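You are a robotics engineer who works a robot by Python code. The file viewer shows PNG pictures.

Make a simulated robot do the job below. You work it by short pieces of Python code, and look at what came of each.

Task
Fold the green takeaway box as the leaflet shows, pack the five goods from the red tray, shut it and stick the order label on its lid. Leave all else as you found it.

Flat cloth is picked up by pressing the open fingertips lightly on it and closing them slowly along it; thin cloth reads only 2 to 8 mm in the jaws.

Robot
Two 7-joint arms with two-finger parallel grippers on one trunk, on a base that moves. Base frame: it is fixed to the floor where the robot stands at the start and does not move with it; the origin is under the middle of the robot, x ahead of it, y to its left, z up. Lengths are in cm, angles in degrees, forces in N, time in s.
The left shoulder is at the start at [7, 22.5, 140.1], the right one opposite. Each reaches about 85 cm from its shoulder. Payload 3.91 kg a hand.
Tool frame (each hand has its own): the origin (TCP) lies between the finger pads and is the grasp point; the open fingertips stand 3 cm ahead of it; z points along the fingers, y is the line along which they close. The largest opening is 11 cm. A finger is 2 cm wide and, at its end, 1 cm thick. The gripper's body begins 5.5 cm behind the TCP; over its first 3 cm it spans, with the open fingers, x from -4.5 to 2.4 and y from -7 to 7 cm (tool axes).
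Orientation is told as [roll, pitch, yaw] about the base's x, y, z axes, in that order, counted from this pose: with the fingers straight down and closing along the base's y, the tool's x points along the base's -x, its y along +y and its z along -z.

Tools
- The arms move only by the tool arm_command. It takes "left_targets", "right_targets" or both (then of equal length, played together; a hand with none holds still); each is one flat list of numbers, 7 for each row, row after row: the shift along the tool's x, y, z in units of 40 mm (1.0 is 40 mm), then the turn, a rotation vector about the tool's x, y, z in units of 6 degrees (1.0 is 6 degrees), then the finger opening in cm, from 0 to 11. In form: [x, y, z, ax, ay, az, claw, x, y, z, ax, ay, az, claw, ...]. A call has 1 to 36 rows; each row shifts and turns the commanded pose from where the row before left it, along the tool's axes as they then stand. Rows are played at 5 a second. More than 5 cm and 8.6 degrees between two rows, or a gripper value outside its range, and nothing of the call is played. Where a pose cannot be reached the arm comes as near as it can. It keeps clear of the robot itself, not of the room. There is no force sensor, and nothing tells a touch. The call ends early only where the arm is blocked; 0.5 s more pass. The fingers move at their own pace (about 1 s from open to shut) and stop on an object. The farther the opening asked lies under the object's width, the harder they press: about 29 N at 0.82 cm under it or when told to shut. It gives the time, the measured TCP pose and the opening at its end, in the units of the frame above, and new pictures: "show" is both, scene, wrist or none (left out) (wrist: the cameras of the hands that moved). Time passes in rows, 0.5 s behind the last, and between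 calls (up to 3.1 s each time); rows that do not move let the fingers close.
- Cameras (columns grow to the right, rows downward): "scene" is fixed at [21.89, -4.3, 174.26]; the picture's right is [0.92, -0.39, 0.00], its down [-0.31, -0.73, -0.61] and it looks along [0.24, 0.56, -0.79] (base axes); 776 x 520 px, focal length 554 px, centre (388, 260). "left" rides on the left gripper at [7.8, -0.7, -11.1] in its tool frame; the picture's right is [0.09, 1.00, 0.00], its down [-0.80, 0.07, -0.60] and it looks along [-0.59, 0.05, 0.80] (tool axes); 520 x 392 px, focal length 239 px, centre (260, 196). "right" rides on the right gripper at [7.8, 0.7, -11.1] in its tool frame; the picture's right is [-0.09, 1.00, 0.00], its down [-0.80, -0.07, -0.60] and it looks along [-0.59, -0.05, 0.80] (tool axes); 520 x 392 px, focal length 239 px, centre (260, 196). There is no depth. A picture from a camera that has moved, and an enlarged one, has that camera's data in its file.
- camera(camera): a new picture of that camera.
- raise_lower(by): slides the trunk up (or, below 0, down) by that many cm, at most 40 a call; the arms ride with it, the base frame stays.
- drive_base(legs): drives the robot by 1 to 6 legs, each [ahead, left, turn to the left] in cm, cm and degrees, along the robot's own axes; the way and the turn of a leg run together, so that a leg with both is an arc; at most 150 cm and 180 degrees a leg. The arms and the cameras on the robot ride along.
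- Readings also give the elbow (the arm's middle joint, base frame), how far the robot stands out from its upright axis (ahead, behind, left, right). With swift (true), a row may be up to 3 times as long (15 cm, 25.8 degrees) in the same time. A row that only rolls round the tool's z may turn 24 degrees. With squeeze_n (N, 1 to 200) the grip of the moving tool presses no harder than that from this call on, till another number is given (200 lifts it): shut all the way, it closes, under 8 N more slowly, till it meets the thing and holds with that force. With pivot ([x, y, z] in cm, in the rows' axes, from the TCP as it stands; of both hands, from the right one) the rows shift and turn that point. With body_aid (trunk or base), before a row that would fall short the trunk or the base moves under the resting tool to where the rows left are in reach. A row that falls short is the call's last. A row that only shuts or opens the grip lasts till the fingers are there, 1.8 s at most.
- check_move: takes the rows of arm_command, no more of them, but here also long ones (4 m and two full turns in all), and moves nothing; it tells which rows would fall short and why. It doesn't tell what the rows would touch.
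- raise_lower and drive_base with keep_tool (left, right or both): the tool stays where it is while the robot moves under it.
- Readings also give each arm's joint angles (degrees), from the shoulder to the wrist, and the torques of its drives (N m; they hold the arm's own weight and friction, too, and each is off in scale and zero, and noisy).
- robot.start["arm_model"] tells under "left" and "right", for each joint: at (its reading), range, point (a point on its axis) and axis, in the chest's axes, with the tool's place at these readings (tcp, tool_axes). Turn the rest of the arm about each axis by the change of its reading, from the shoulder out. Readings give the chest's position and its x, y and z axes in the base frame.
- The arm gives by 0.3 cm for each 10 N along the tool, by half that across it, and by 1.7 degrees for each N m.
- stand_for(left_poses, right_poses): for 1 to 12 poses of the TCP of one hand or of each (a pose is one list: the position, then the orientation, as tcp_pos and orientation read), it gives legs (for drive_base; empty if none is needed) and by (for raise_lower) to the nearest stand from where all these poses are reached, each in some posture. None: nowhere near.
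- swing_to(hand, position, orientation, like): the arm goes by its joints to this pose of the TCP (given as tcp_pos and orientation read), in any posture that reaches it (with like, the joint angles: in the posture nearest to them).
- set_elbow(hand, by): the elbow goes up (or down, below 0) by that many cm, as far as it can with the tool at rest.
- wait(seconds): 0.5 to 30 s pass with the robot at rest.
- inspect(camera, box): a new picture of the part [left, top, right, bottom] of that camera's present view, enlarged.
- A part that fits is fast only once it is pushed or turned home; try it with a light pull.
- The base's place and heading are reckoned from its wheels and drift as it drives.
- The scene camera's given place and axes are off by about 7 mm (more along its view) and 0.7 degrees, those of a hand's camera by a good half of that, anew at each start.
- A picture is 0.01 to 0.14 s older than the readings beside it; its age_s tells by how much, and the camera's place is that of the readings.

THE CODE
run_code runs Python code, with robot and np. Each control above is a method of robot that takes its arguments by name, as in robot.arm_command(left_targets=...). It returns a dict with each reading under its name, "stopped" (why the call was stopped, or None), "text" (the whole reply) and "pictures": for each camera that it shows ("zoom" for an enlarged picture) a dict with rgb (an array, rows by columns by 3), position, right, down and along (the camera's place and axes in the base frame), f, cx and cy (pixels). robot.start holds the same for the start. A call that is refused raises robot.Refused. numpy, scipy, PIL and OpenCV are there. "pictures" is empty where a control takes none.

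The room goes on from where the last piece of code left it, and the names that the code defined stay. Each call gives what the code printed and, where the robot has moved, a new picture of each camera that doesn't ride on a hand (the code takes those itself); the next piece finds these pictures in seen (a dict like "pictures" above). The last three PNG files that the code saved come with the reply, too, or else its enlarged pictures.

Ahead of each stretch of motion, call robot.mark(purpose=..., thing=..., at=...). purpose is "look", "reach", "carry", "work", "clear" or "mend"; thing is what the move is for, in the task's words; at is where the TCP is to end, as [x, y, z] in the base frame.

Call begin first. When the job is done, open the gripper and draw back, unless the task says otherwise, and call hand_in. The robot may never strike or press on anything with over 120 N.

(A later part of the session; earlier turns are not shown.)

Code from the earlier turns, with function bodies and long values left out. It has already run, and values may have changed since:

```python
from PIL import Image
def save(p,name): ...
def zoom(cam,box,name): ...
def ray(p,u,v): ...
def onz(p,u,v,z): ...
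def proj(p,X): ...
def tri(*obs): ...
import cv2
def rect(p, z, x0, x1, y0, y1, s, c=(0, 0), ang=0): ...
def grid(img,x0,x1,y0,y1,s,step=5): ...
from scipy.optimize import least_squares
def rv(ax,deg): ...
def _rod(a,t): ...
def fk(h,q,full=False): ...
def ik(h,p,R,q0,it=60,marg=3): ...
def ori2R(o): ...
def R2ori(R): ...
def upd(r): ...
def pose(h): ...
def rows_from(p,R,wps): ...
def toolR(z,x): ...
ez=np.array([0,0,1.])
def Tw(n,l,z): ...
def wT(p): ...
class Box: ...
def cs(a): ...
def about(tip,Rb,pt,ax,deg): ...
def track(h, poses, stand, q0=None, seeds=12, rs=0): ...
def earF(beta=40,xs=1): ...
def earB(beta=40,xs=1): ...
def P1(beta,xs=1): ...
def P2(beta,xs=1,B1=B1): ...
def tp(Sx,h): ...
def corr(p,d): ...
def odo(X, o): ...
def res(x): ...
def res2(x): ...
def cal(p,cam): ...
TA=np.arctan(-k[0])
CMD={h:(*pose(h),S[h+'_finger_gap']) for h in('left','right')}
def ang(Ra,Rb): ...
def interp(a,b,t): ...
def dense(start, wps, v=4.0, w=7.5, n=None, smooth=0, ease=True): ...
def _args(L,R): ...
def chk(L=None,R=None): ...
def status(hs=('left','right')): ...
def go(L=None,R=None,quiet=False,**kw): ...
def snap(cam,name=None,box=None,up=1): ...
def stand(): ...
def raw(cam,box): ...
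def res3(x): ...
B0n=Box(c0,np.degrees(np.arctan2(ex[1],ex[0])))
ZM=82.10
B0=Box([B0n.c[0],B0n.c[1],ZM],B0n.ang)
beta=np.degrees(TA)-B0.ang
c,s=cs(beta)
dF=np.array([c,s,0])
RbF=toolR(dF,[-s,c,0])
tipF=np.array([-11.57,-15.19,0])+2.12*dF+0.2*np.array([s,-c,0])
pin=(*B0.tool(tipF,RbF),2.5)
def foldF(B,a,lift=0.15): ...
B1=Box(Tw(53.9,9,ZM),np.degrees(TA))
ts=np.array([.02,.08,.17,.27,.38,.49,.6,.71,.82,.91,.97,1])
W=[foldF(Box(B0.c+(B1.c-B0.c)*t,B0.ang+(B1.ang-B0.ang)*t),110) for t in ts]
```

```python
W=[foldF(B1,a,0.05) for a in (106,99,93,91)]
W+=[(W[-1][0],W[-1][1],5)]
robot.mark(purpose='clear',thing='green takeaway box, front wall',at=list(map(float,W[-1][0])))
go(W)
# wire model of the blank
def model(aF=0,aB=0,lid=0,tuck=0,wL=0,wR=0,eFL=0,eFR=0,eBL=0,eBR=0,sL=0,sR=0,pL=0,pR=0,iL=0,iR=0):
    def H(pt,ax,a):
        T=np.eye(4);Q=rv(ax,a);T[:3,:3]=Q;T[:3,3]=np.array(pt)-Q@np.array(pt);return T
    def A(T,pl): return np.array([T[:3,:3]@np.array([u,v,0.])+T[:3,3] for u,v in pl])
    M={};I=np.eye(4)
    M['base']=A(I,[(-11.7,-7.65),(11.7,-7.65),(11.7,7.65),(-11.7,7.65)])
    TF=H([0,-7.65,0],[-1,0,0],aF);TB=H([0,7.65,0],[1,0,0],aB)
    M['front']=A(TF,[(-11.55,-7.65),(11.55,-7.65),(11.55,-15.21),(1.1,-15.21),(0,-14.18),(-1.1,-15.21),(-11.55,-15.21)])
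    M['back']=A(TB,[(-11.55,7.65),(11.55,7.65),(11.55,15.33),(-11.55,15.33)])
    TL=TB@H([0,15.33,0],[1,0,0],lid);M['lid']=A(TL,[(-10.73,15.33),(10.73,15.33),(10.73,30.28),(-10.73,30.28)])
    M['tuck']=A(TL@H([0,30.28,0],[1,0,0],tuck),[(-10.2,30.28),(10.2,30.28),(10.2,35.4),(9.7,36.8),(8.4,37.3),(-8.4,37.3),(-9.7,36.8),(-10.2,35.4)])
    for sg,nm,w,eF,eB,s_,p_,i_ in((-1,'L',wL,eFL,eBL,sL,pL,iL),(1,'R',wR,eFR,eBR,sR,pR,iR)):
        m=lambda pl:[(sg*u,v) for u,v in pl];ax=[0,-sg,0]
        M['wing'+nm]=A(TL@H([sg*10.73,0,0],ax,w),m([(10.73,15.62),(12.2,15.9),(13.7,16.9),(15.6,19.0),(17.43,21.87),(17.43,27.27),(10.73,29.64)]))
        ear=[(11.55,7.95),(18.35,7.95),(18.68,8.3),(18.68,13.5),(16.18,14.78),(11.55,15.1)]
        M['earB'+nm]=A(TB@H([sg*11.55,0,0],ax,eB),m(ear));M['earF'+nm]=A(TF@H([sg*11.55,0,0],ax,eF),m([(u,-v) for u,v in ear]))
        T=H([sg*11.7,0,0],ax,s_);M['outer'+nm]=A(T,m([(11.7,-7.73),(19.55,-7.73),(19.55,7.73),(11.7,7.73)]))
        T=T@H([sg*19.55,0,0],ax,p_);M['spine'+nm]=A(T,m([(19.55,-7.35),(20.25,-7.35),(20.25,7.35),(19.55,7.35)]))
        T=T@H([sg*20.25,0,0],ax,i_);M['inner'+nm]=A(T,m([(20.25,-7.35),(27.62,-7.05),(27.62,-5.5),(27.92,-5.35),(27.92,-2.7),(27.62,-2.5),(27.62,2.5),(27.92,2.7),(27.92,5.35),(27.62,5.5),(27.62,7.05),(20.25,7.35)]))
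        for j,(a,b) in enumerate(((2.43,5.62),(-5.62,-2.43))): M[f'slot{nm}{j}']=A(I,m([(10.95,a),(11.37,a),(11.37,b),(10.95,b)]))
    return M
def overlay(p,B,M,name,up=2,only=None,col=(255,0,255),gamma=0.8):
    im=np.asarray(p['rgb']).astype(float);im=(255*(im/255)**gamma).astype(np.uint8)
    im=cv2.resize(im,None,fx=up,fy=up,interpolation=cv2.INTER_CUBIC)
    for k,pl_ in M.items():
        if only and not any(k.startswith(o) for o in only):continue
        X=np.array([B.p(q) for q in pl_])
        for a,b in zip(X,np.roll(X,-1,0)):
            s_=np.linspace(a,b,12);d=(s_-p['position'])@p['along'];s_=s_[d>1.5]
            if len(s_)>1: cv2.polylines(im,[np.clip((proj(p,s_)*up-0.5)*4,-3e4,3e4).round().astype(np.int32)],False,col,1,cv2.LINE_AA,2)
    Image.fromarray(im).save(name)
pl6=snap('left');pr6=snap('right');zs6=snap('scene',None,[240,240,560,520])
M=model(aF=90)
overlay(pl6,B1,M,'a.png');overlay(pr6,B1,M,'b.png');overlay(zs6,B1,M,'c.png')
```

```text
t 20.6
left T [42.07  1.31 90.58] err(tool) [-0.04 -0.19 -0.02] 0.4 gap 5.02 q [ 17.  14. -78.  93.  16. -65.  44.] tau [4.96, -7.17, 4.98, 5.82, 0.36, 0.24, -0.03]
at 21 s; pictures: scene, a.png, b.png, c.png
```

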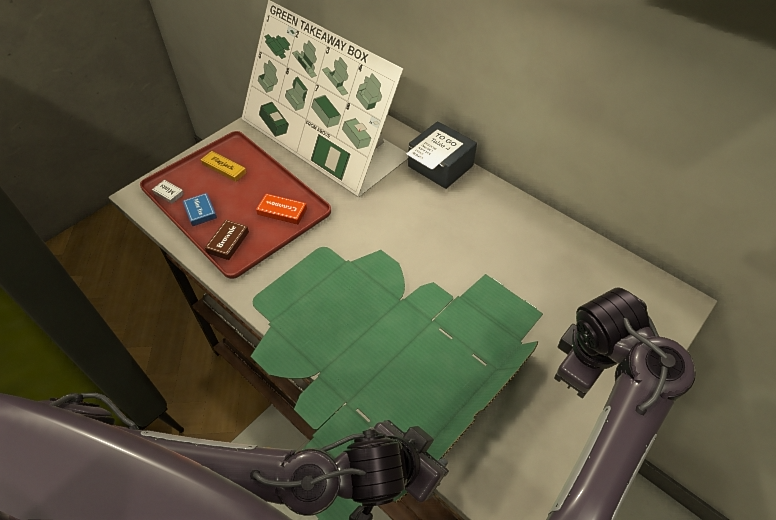

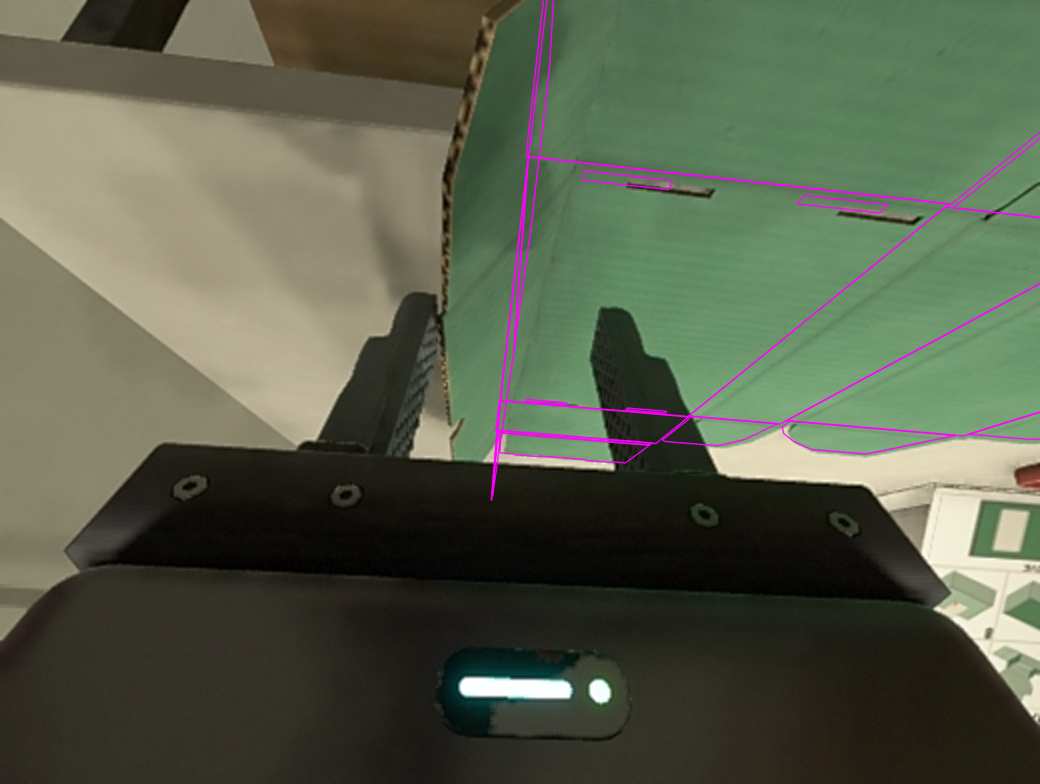

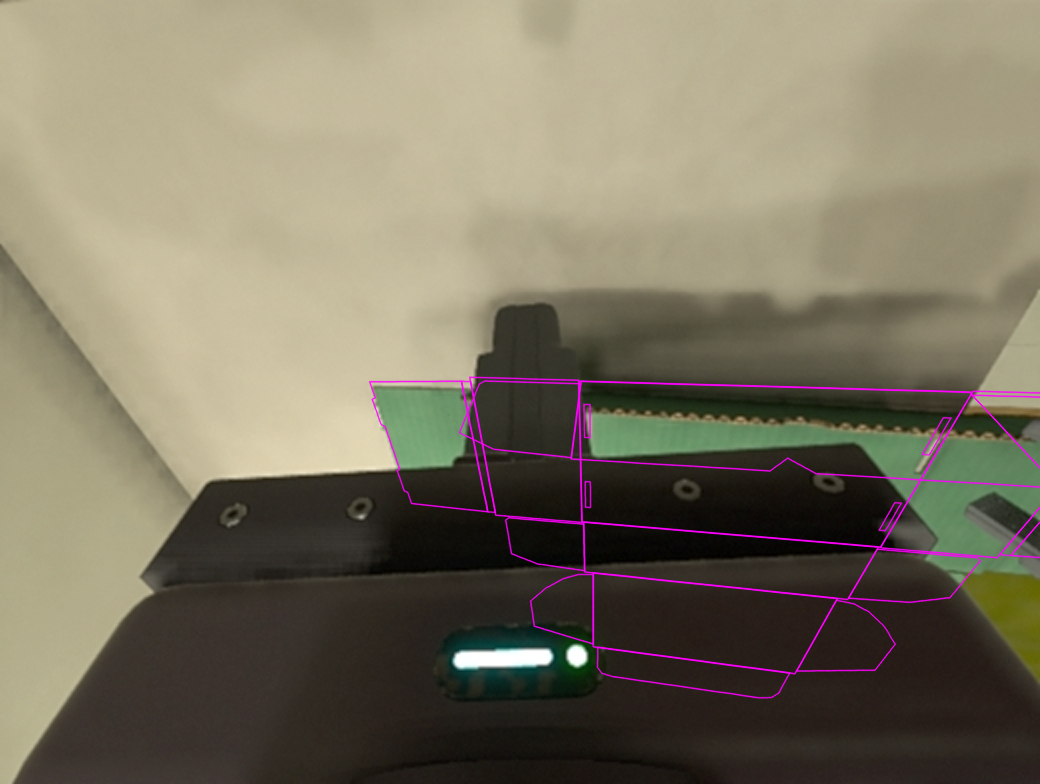

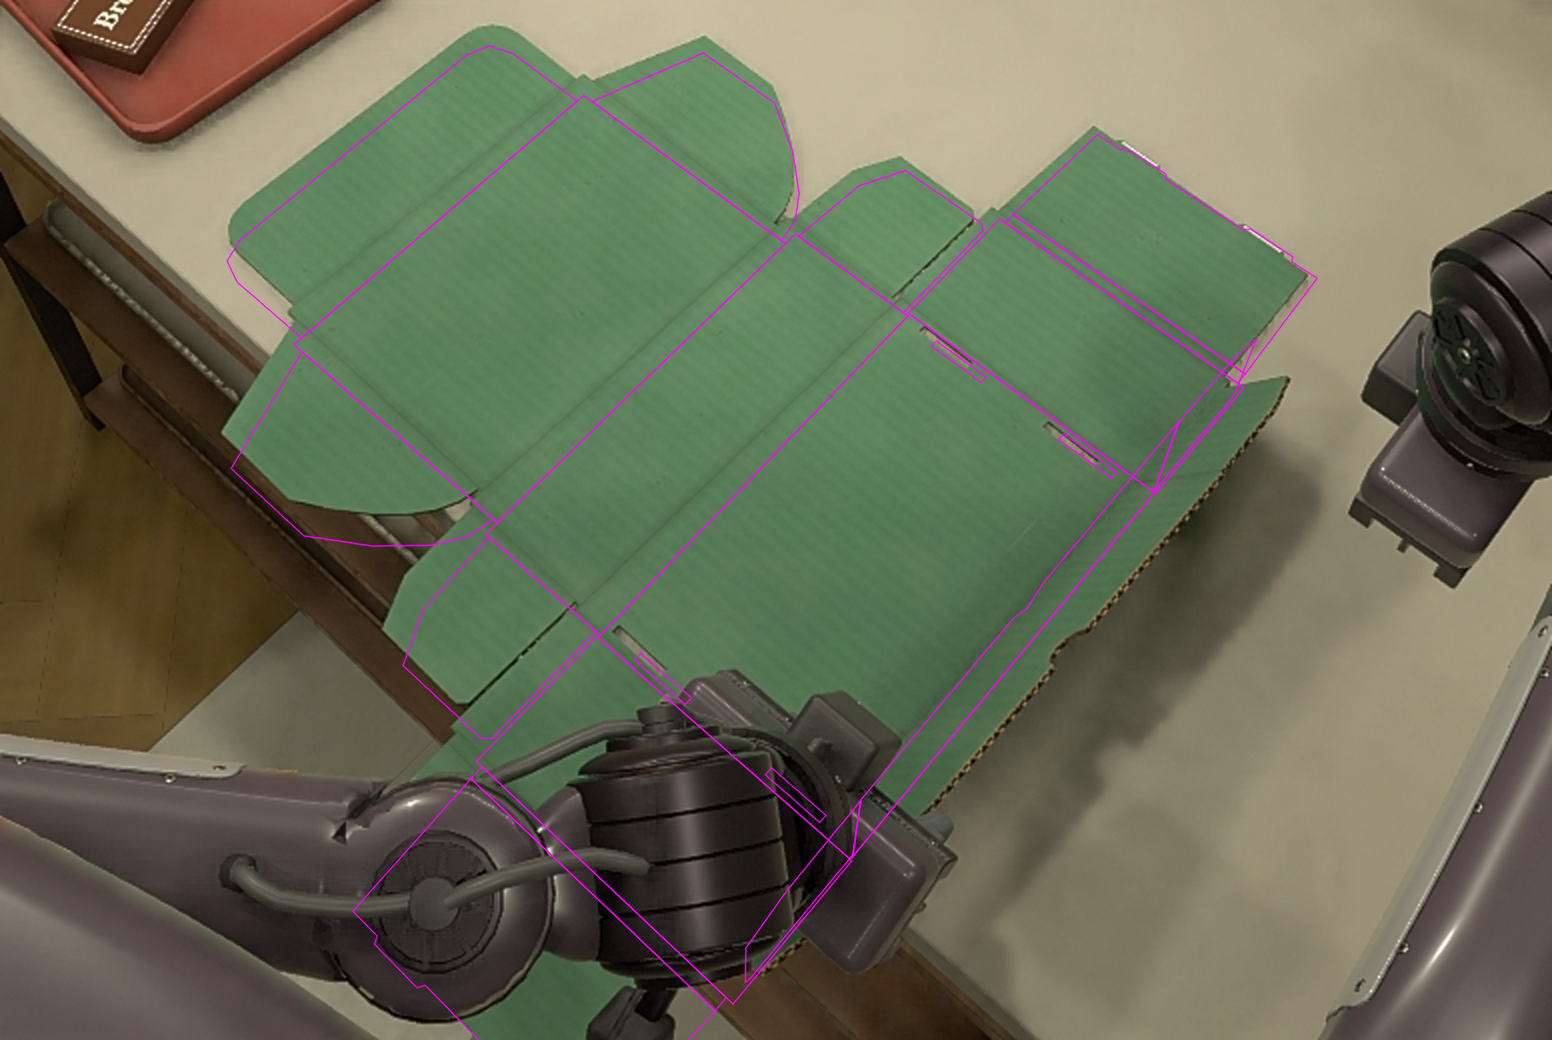

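```python
def Hm(pt,ax,a):
    T=np.eye(4);Q=_rod(np.array(ax,float),np.radians(a));T[:3,:3]=Q;T[:3,3]=np.array(pt)-Q@np.array(pt);return T
def frames(A):
    g=lambda k:A.get(k,0);F={'base':np.eye(4)}
    F['front']=Hm([0,-7.65,0],[-1,0,0],g('aF'));F['back']=Hm([0,7.65,0],[1,0,0],g('aB'))
    F['lid']=F['back']@Hm([0,15.33,0],[1,0,0],g('lid'));F['tuck']=F['lid']@Hm([0,30.28,0],[1,0,0],g('tuck'))
    for sg,nm in((-1,'L'),(1,'R')):
        ax=[0,-sg,0]
        F['wing'+nm]=F['lid']@Hm([sg*10.73,0,0],ax,g('w'+nm))
        F['earB'+nm]=F['back']@Hm([sg*11.55,0,0],ax,g('eB'+nm));F['earF'+nm]=F['front']@Hm([sg*11.55,0,0],ax,g('eF'+nm))
        F['outer'+nm]=Hm([sg*11.7,0,0],ax,g('s'+nm));F['spine'+nm]=F['outer'+nm]@Hm([sg*19.55,0,0],ax,g('p'+nm));F['inner'+nm]=F['spine'+nm]@Hm([sg*20.25,0,0],ax,g('i'+nm))
    return F
def fit(obs,B,A,free,pose_free=True,zfree=False):
    # obs: (pic, panel, (u,v,w), (px,py))
    def un(x):
        A2=dict(A);A2.update(zip(free,x[4:]));return Box(B.c+np.r_[x[:2],x[3]],B.ang+x[2]),A2
    def rs(x):
        B2,A2=un(x);F=frames(A2);r=[]
        for p,k,q,px in obs:
            X=B2.p((F[k]@np.r_[q,1])[:3]);d=(X-p['position'])@p['along']
            r+=list((proj(p,X)-px)*d/p['f']/0.1)
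        return np.r_[r,x[:3]/(10 if pose_free else 0.01),x[3]/(5 if zfree else 0.01),(x[4:]-[A.get(k,0) for k in free])/90]
    s_=least_squares(rs,np.r_[0,0,0,0,[A.get(k,0) for k in free]].astype(float),loss='soft_l1');B2,A2=un(s_.x)
    print('T',wT(B2.c),'ang-TA',round(B2.ang-np.degrees(TA),2),{k:round(float(A2[k]),1) for k in free},'res cm',np.round(s_.fun[:2*len(obs)]/10,2))
    return B2,A2
h=np.array
obs=[(zs6,'base',(27.62,7.07,.15),h([1094,127])/2),(zs6,'base',(27.62,-7.05,.15),h([1307,275])/2),(zs6,'base',(-17.43,27.27,.15),h([223,433])/2),(zs6,'base',(17.43,27.27,.15),h([704,37])/2),
(zs6,'base',(-18.68,13.5,.15),h([384,627])/2),(zs6,'base',(18.68,13.5,.15),h([902,156])/2),
(zs6,'front',(18.68,-13.5,0),h([1287,377])/2),(zs6,'front',(1.1,-15.21,0),h([1088,631])/2),(zs6,'front',(-1.1,-15.21,0),h([1054,671])/2),(pl6,'front',(-18.68,-13.5,0),h([488,20])/2)]
B2,A2=fit(obs,B1,{'aF':65},['aF'])
```

```text
T [54.   10.28 82.1 ] ang-TA -1.75 {'aF': 59.9} res cm [ 0.01 -0.09  0.12 -0.07 -0.06 -0.01  0.02 -0.09 -0.    0.19 -0.03  0.03  0.13  0.02 -0.11  0.03  0.02 -0.15  0.   -0.12]
at 21 s; pictures: none, as the robot has not moved
```

```python
tipF=np.array([-9.3,-13.0,0]);c,s=cs(60);RbF=toolR([c,s,0],[-s,c,0])
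a=foldF(B2,58,0);W=dense(CMD['left'],[(a[0],a[1],5)])
test=W+[foldF(B2,x_) for x_ in range(60,151,15)]
robot.mark(purpose='mend',thing='green takeaway box, front wall',at=list(map(float,a[0])))
if chk(test): go(W)
pl7=snap('left');zs7=snap('scene',None,[240,240,560,520])
M=model(aF=60)
overlay(pl7,B2,M,'a.png');overlay(zs7,B2,M,'c.png')
```

```text
check 13 rows: every row is in reach
t 22.3
left T [42.94 -1.14 88.74] err(tool) [-0.02  0.04  0.18] 0.1 gap 5.02 q [  34.   -8. -107.   67.   26.  -89.   45.] tau [5.73, -10.6, 6.57, 4.06, 0.57, -0.05, -0.08]
at 22 s; pictures: scene, a.png, c.png
```

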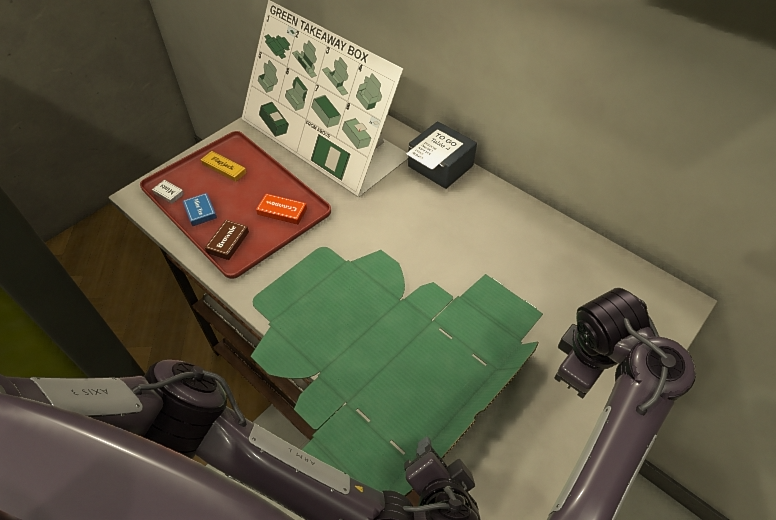

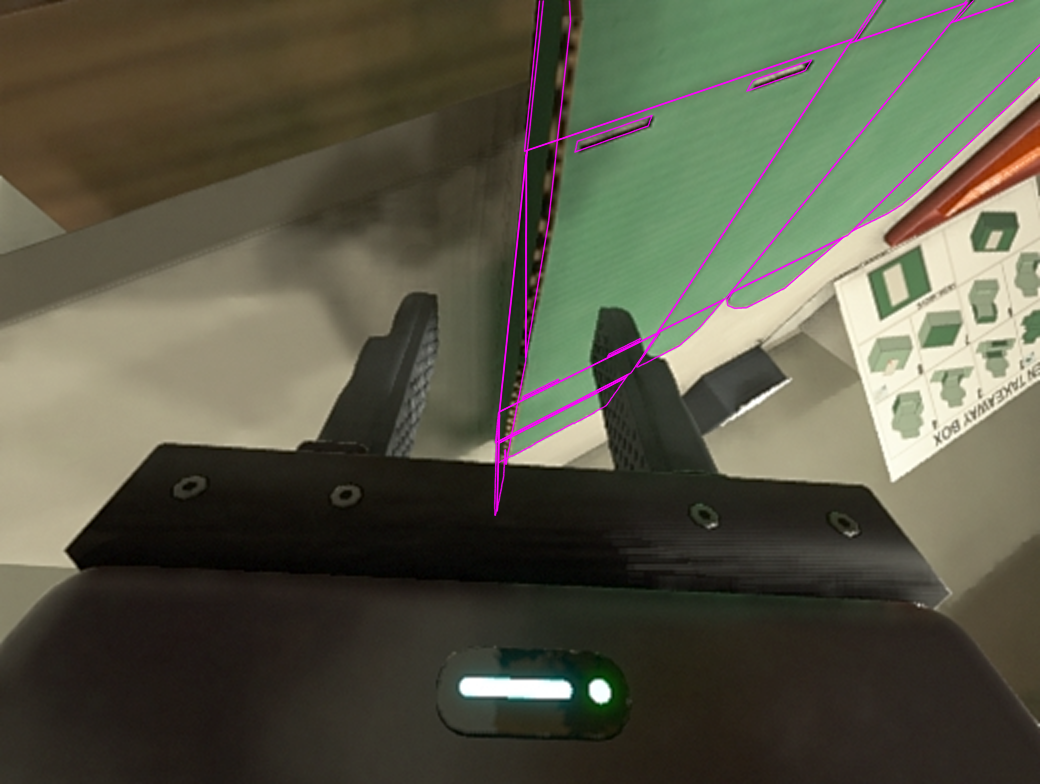

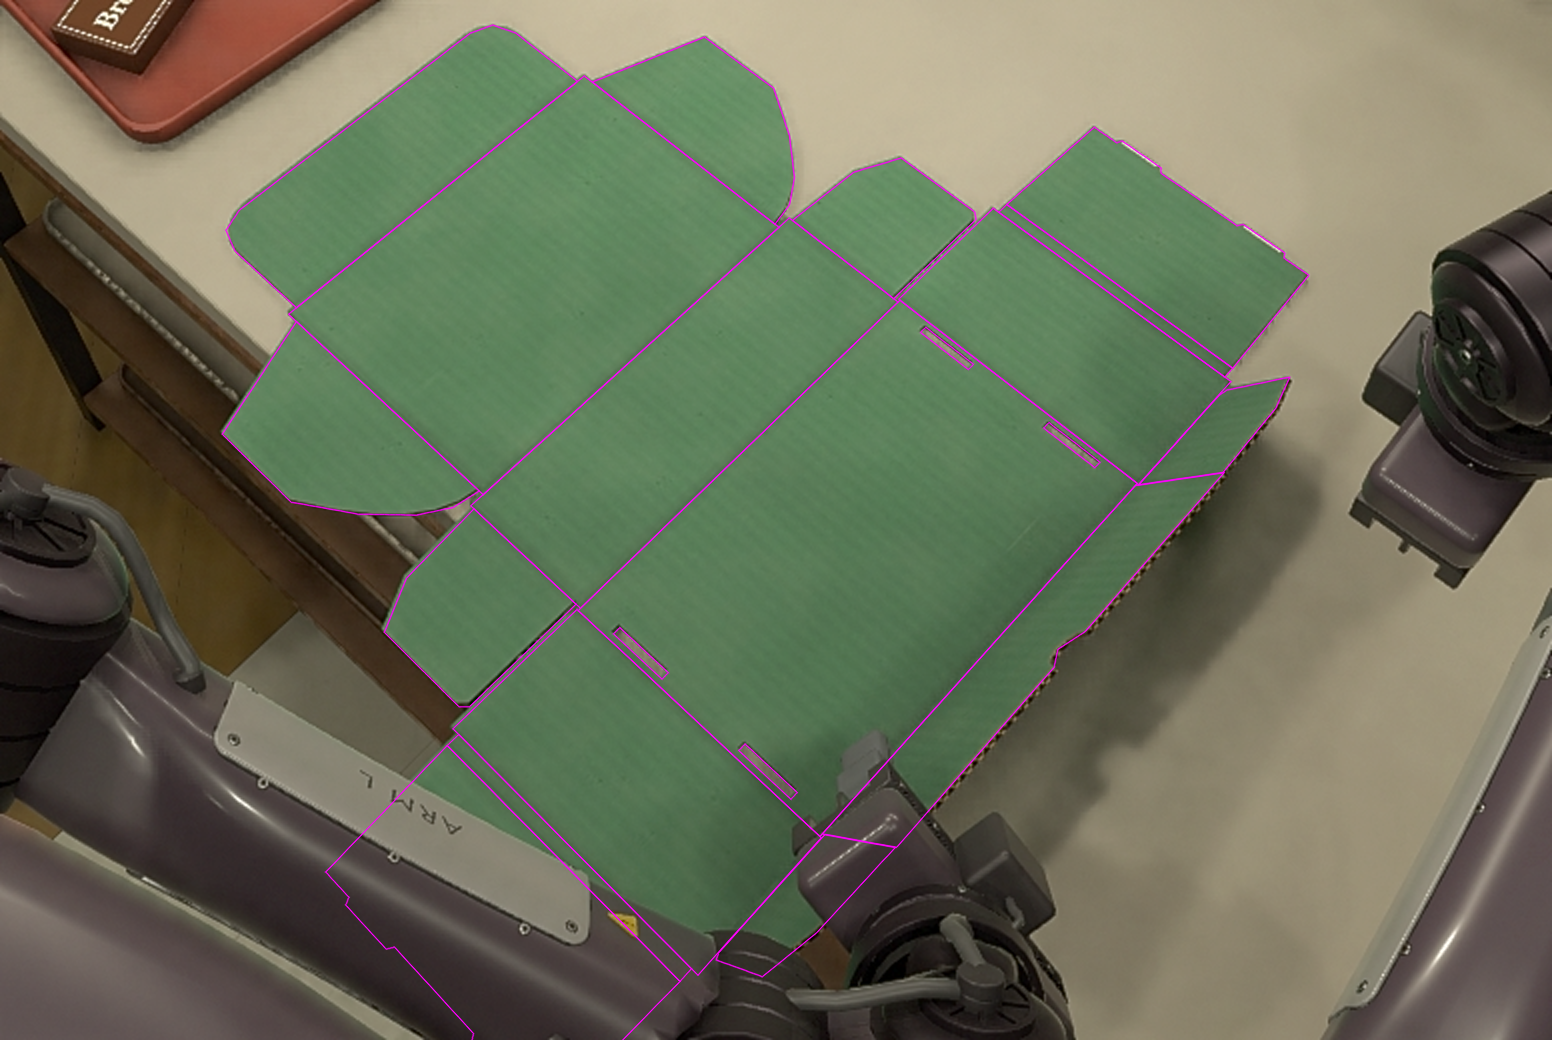

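```python
a=foldF(B2,59,0)
robot.mark(purpose='work',thing='green takeaway box, front wall',at=list(map(float,foldF(B2,148)[0])))
W=[a]+[foldF(B2,x_) for x_ in (63,70,78,86,94,102,110,118,126,134,141,146,148)]
go(W)
pl8=snap('left');zs8=snap('scene',None,[240,240,560,520])
M=model(aF=148)
overlay(pl8,B2,M,'a.png');overlay(zs8,B2,M,'c.png')
```

```text
t 25.5
left T [43.33  9.71 87.3 ] err(tool) [-0.37 -0.69 -0.33] 0.6 gap 0.37 q [  3.  10. -18.  69. -58.  -8.  59.] tau [3.03, 5.9, 3.55, 1.35, 1.43, -1.01, -0.02]
at 26 s; pictures: scene, a.png, c.png
```

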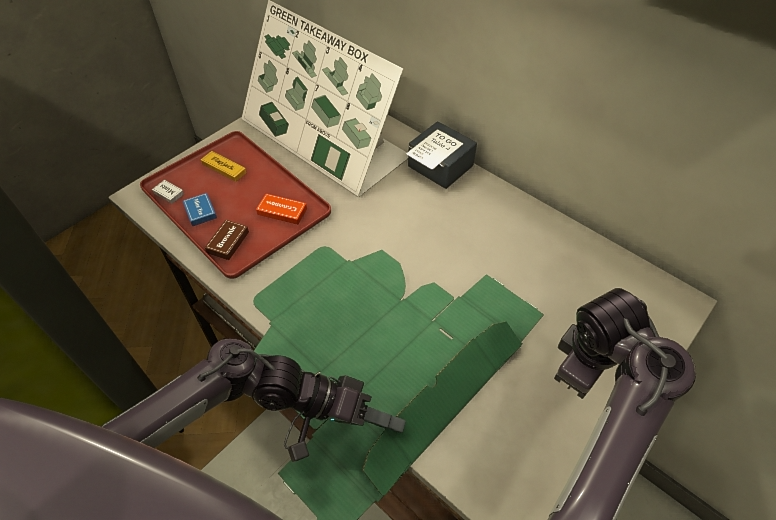

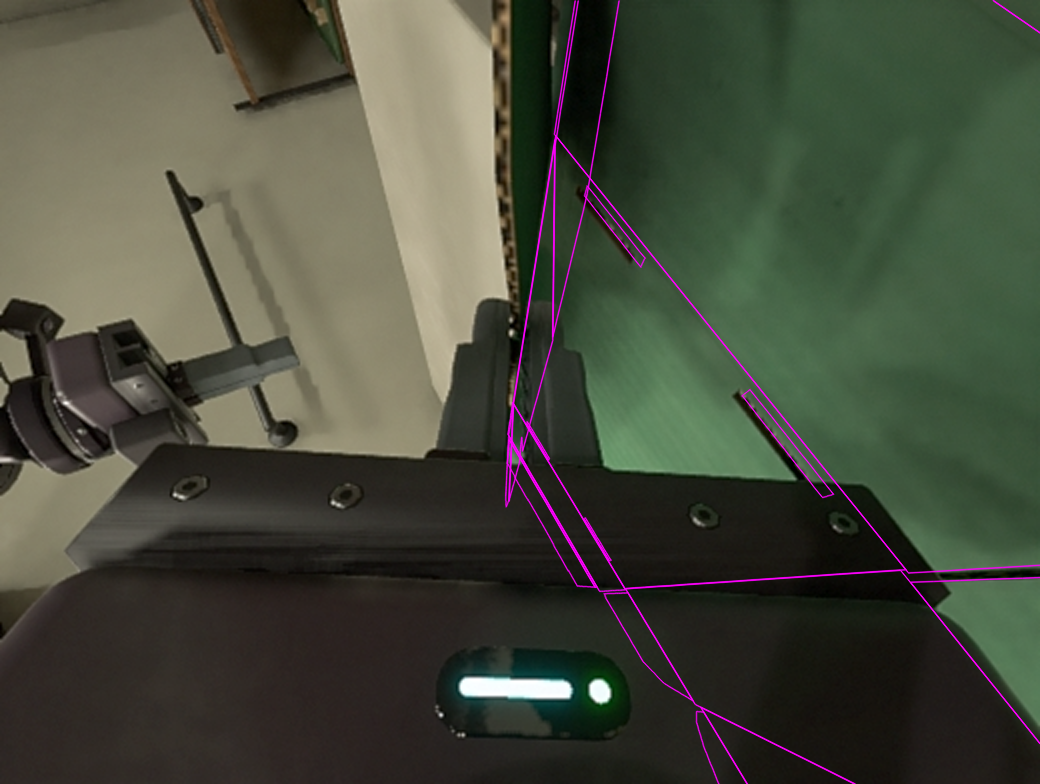

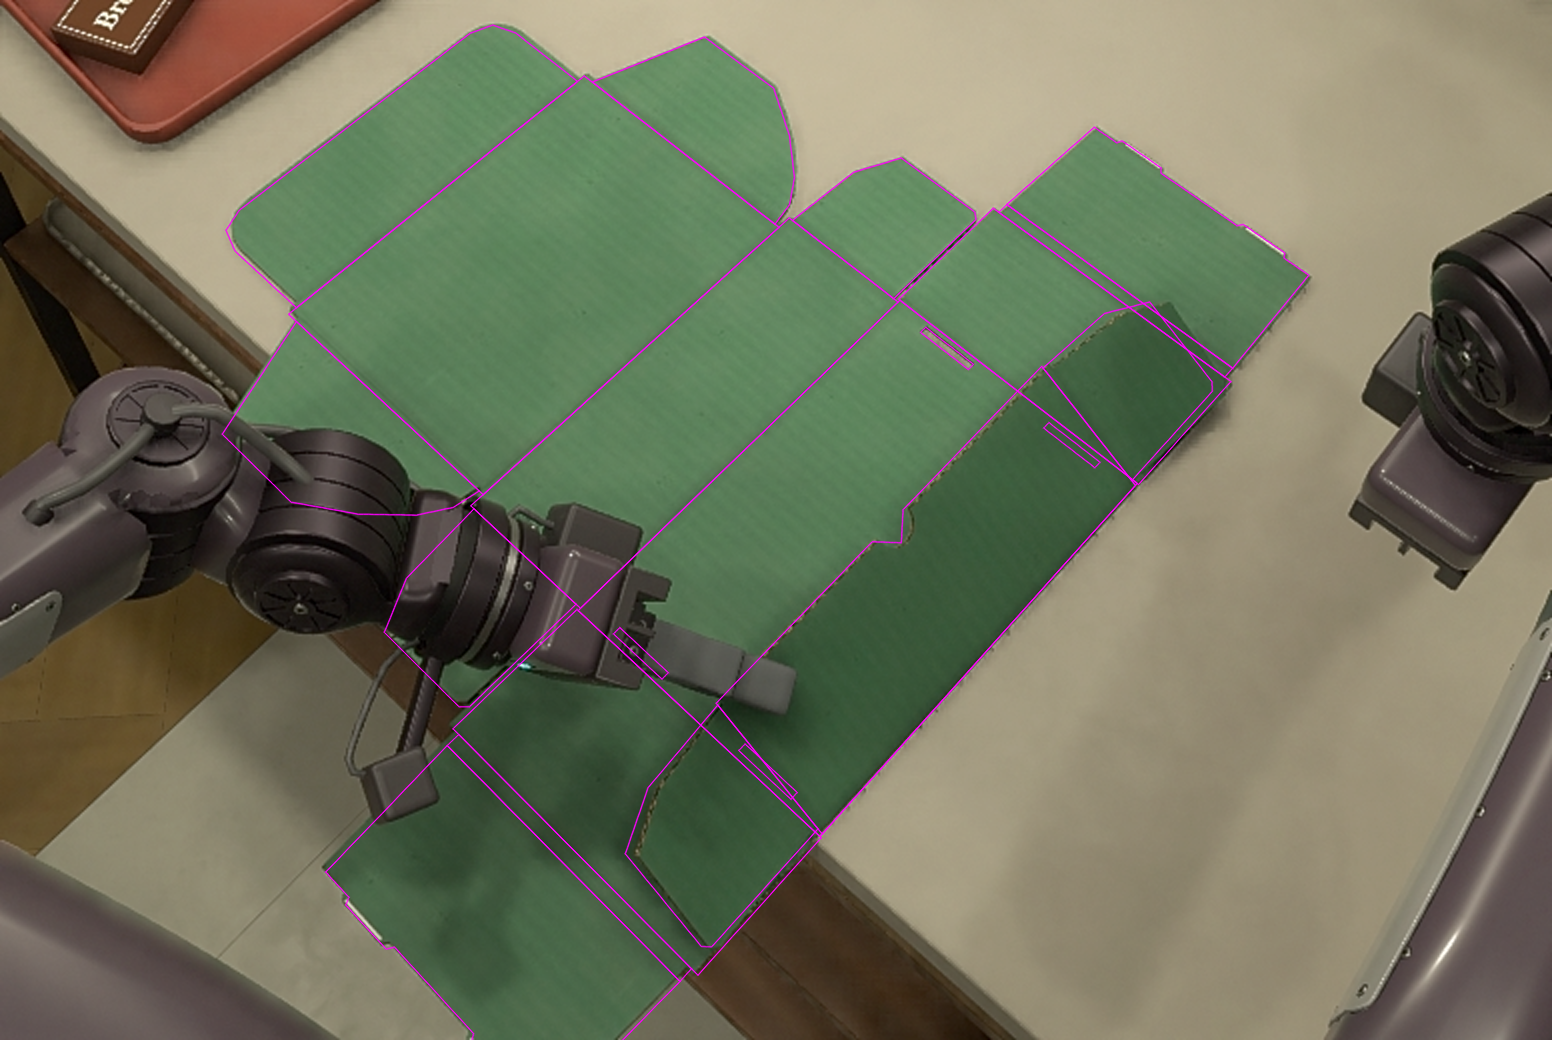

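```python
B3=Box(Tw(53.95,10.0,ZM),np.degrees(TA))
As=[143,135,127,119,111,103,96,91,88]
W=[foldF(Box(B2.c+(B3.c-B2.c)*t,B2.ang+(B3.ang-B2.ang)*t),x_,0.15-0.1*t) for x_,t in zip(As,np.linspace(0,1,len(As)))]
W+=[(W[-1][0],W[-1][1],5)]
robot.mark(purpose='work',thing='green takeaway box, front wall',at=list(map(float,W[-1][0])))
go(W)
pl8=snap('left');zs8=snap('scene',None,[240,240,560,520])
M=model(aF=88)
overlay(pl8,B3,M,'a.png');overlay(zs8,B3,M,'c.png')
```

```text
t 28.8
left T [43.43  1.93 90.08] err(tool) [-0.23 -0.14  0.15] 0.1 gap 5.02 q [ 16.  11. -75.  90.  20. -66.  36.] tau [4.8, -8.13, 4.4, 5.71, 0.35, 0.21, -0.03]
at 29 s; pictures: scene, a.png, c.png
```

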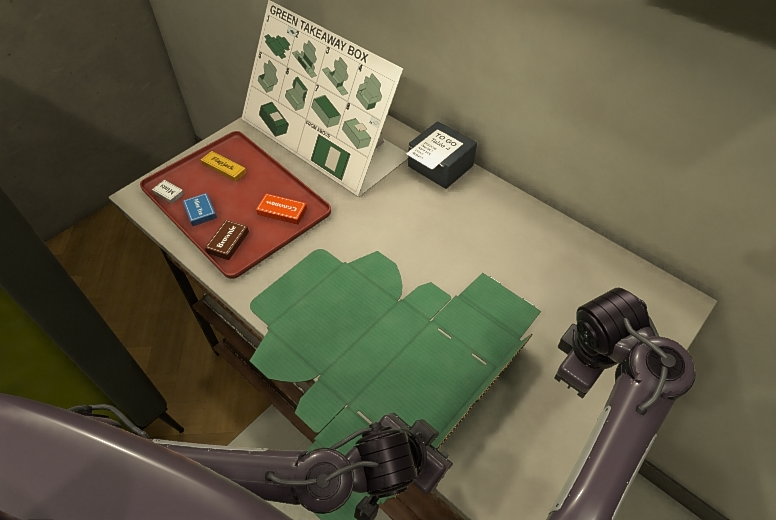

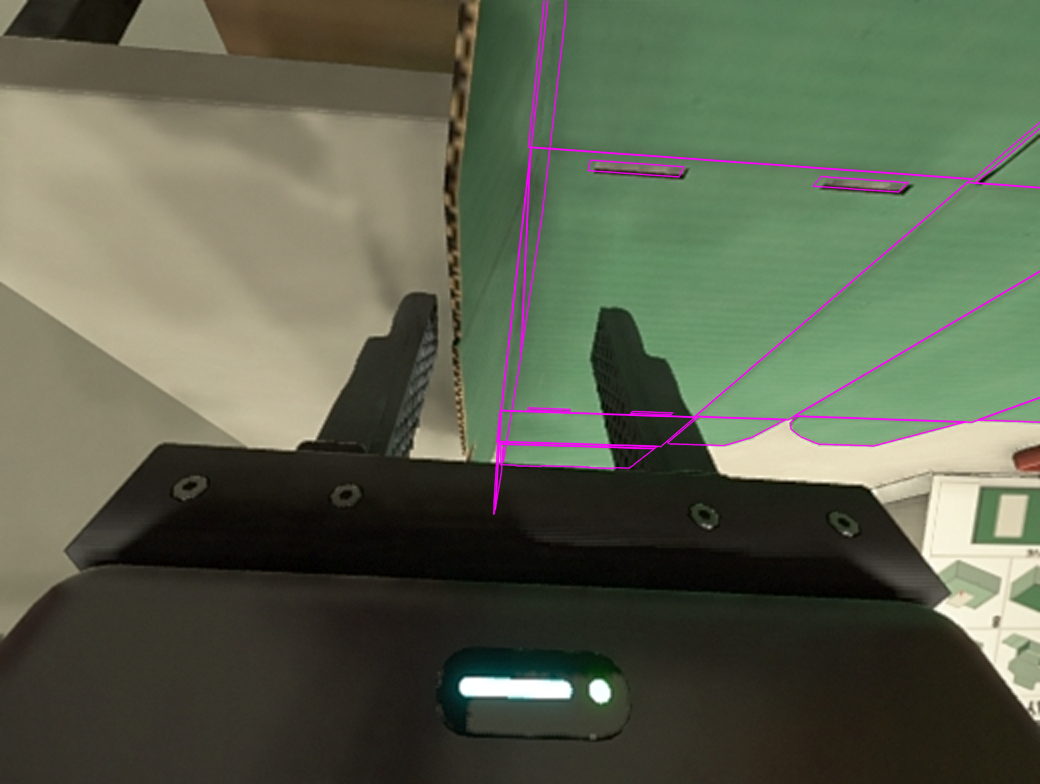

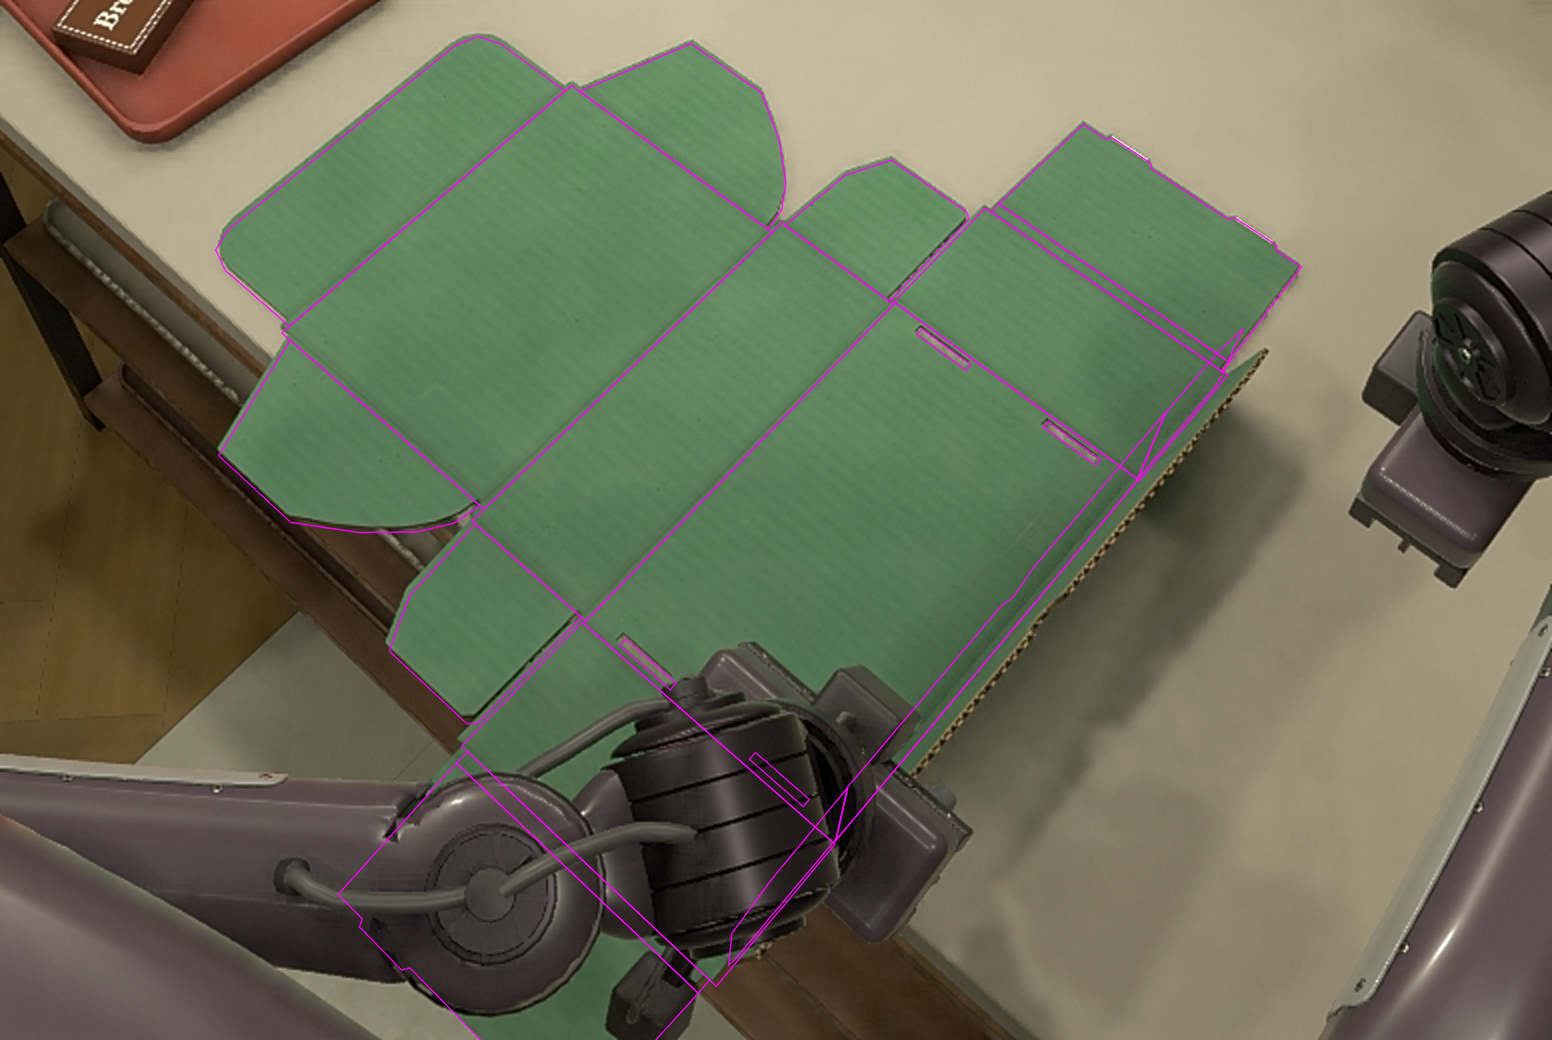

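```python
obs=[(zs8,'base',(27.62,7.07,.15),h([1083,122])/2),(zs8,'base',(27.62,-7.05,.15),h([1299,264])/2),(zs8,'base',(-17.43,27.27,.15),h([218,449])/2),(zs8,'base',(17.43,27.27,.15),h([691,40])/2),
(zs8,'base',(-18.68,13.5,.15),h([386,645])/2),(zs8,'base',(18.68,13.5,.15),h([890,156])/2),
(zs8,'front',(18.68,-13.5,0),h([1266,350])/2),(zs8,'front',(0,-15.21,0),h([1040,620])/2),(pl8,'front',(-11.55,-15.21,0),h([454,200])/2)]
B3,A3=fit(obs[:7],B3,{'aF':75},['aF'])
c,s=cs(35);dB=np.array([c,-s,0]);RbB=toolR(dB,[-s,-c,0]);tipB=np.array([-13.6,11.85,0])
def foldB(B,a,lift=0.1,g=0):
    t,Rb=about(tipB,RbB,[0,7.65,0],[1,0,0],a);return (*B.tool(t+ez*lift*min(1,a/60),Rb),g)
cur=CMD['left']
up=(cur[0]-5*cur[1][:,2],cur[1],4)
pre=(*B3.tool(tipB-7.5*dB,RbB),3.5)
mid=(B3.p(-26,13,10),interp(up,pre,0.65)[1],3.5)
pinB=(*B3.tool(tipB,RbB),2.5)
L1=dense(cur,[up,mid,pre,pinB],smooth=1,v=4,w=8)
Rw=(Tw(63,-20,101),CMD['right'][1],0)
R1=dense(CMD['right'],[Rw],n=8)
for p,R,g in L1: print(B3.inv(p+3*R[:,2]),B3.inv(p-11.1*R[:,2]+7.8*R[:,0]),round(g,1))
chk(L1+[foldB(B3,a) for a in range(20,141,20)],R1)
```

```text
T [53.96 10.2  82.1 ] ang-TA -0.24 {'aF': 72.5} res cm [-0.04 -0.04  0.07  0.04 -0.07  0.02 -0.03 -0.03 -0.01 -0.01  0.05  0.03  0.03 -0.03]
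[-10.31  -8.15   7.18] [-24.11  -8.49  15.49] 4.6
[-12.14  -6.93   8.8 ] [-26.06  -6.92  16.9 ] 4.1
[-13.92  -4.62   9.11] [-28.07  -3.99  16.78] 4.0
[-15.54  -2.29   9.2 ] [-29.93  -1.11  16.35] 3.8
[-17.01   0.07   9.05] [-31.63   1.72  15.62] 3.8
[-18.48   2.45   8.94] [-33.32   4.49  14.87] 3.7
[-19.94   4.85   8.86] [-35.     7.2   14.09] 3.7
[-21.07   7.08   8.52] [-36.33   9.63  13.02] 3.6
[-21.69   9.02   7.79] [-37.14  11.68  11.53] 3.6
[-22.32  10.99   7.07] [-37.93  13.66  10.04] 3.5
[-22.55  12.76   6.04] [-38.3   15.33   8.24] 3.5
[-21.62  13.83   4.06] [-37.49  16.22   5.51] 3.5
[-20.63  14.89   2.08] [-36.59  16.99   2.8 ] 3.5
[-18.32  15.07   0.1 ] [-34.35  16.79   0.13] 3.3
[-15.29  13.03   0.  ] [-31.31  14.73   0.  ] 2.8
[-13.6   11.85   0.  ] [-29.62  13.55   0.  ] 2.5
check 23 rows: every row is in reach
at 29 s; pictures: scene
```

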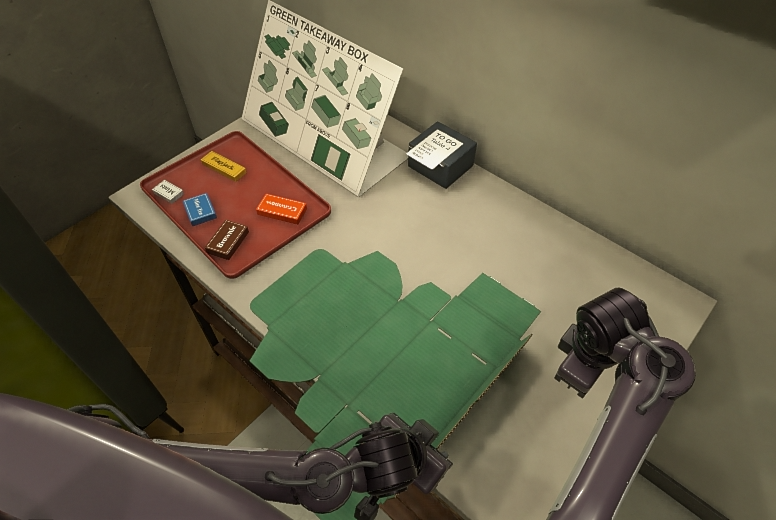

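```python
up=(cur[0]-6.5*cur[1][:,2],cur[1],4)
pre=(*B3.tool(tipB-10*dB,RbB),3.5)
mid=(B3.p(-27,14,10),interp(up,pre,0.65)[1],3.5)
p2=(*B3.tool(tipB-5*dB,RbB),3)
L1=dense(cur,[up,mid,pre,p2,pinB],smooth=1,v=4,w=8)
for p,R,g in L1: print(B3.inv(p+3*R[:,2]),round(g,1))
robot.mark(purpose='reach',thing='green takeaway box, back wall',at=list(map(float,pinB[0])))
if chk(L1+[foldB(B3,a) for a in range(20,141,20)],R1): go(L1+[(pinB[0],pinB[1],0)],R1)
snap('left','a.png',up=2);snap('scene','b.png',[230,340,400,480])
```

```text
[-10.32  -8.15   7.2 ] 4.7
[-12.22  -7.6    9.69] 4.2
[-14.14  -5.15  10.  ] 4.0
[-15.96  -2.68  10.18] 3.9
[-17.48  -0.18   9.87] 3.8
[-18.99   2.34   9.58] 3.7
[-20.49   4.89   9.33] 3.7
[-21.87   7.38   9.  ] 3.6
[-22.61   9.45   8.16] 3.6
[-23.34  11.55   7.33] 3.5
[-24.02  13.65   6.46] 3.5
[-23.32  14.82   4.46] 3.5
[-22.63  16.03   2.47] 3.5
[-21.15  16.72   0.47] 3.4
[-18.4   15.21   0.  ] 3.1
[-15.3   13.04   0.  ] 2.7
[-13.6   11.85   0.  ] 2.5
check 24 rows: every row is in reach
t 33.4
left T [37.95 23.68 82.09] err(tool) [0.14 0.01 0.09] 0.4 gap 0.21 q [  9.  22. -39.  38. -34.  62.  83.] tau [4.73, 5.14, 2.59, 2.01, -0.19, 0.31, -0.02]
right T [ 62.71 -19.94 100.93] err(tool) [-0.06  0.29  0.02] 0.5 gap 0.01 q [  18.   -5.   40.   94.  -68. -103.  -42.] tau [17.42, 2.32, -2.48, 11.09, 0.18, 0.18, 0.14]
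at 33 s; pictures: scene, a.png, b.png
```

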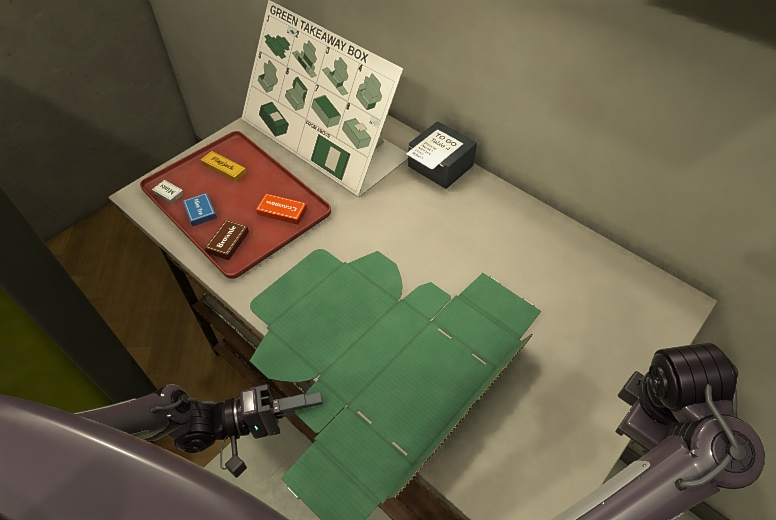

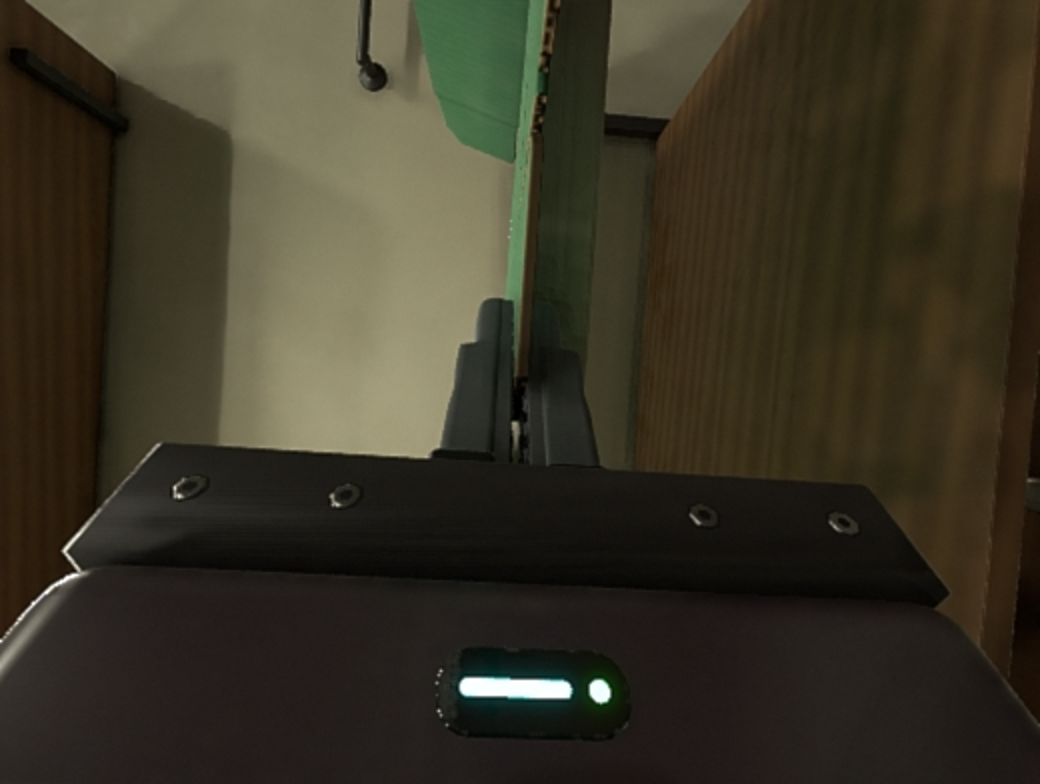

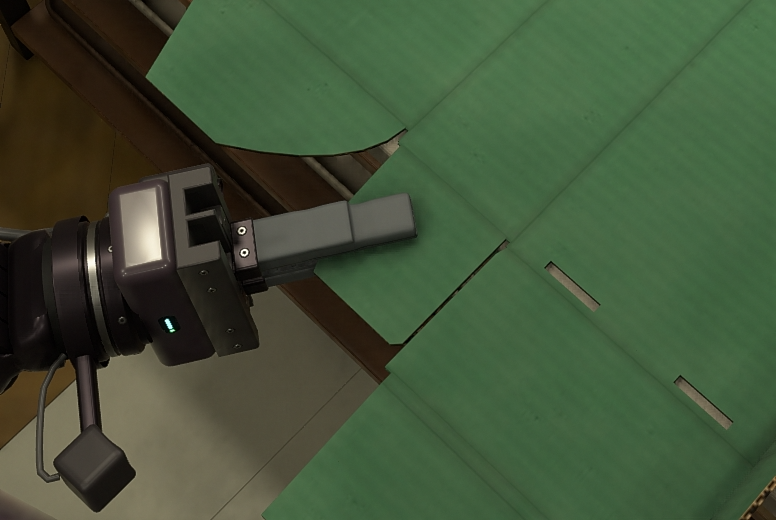

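```python
W=[foldB(B3,a) for a in [2,6,12,19,26,33,40,47,54,61,68,75,82,89,96,103,110,117,123,128,132,135,137,138]]
robot.mark(purpose='work',thing='green takeaway box, back wall',at=list(map(float,W[-1][0])))
go(W)
pl9=snap('left');zs9=snap('scene',None,[240,240,600,520])
M=model(aF=72.5,aB=138)
overlay(pl9,B3,M,'a.png');overlay(zs9,B3,M,'c.png')
```

```text
t 38.4
left T [37.79 13.61 86.25] err(tool) [ 0.07  0.12 -0.1 ] 0.7 gap 0.22 q [-10.   5. -62.  73.  64.  -6. -31.] tau [0.84, -6.03, -0.87, 3.66, 0.06, 0.17, -0.4]
at 38 s; pictures: scene, a.png, c.png
```

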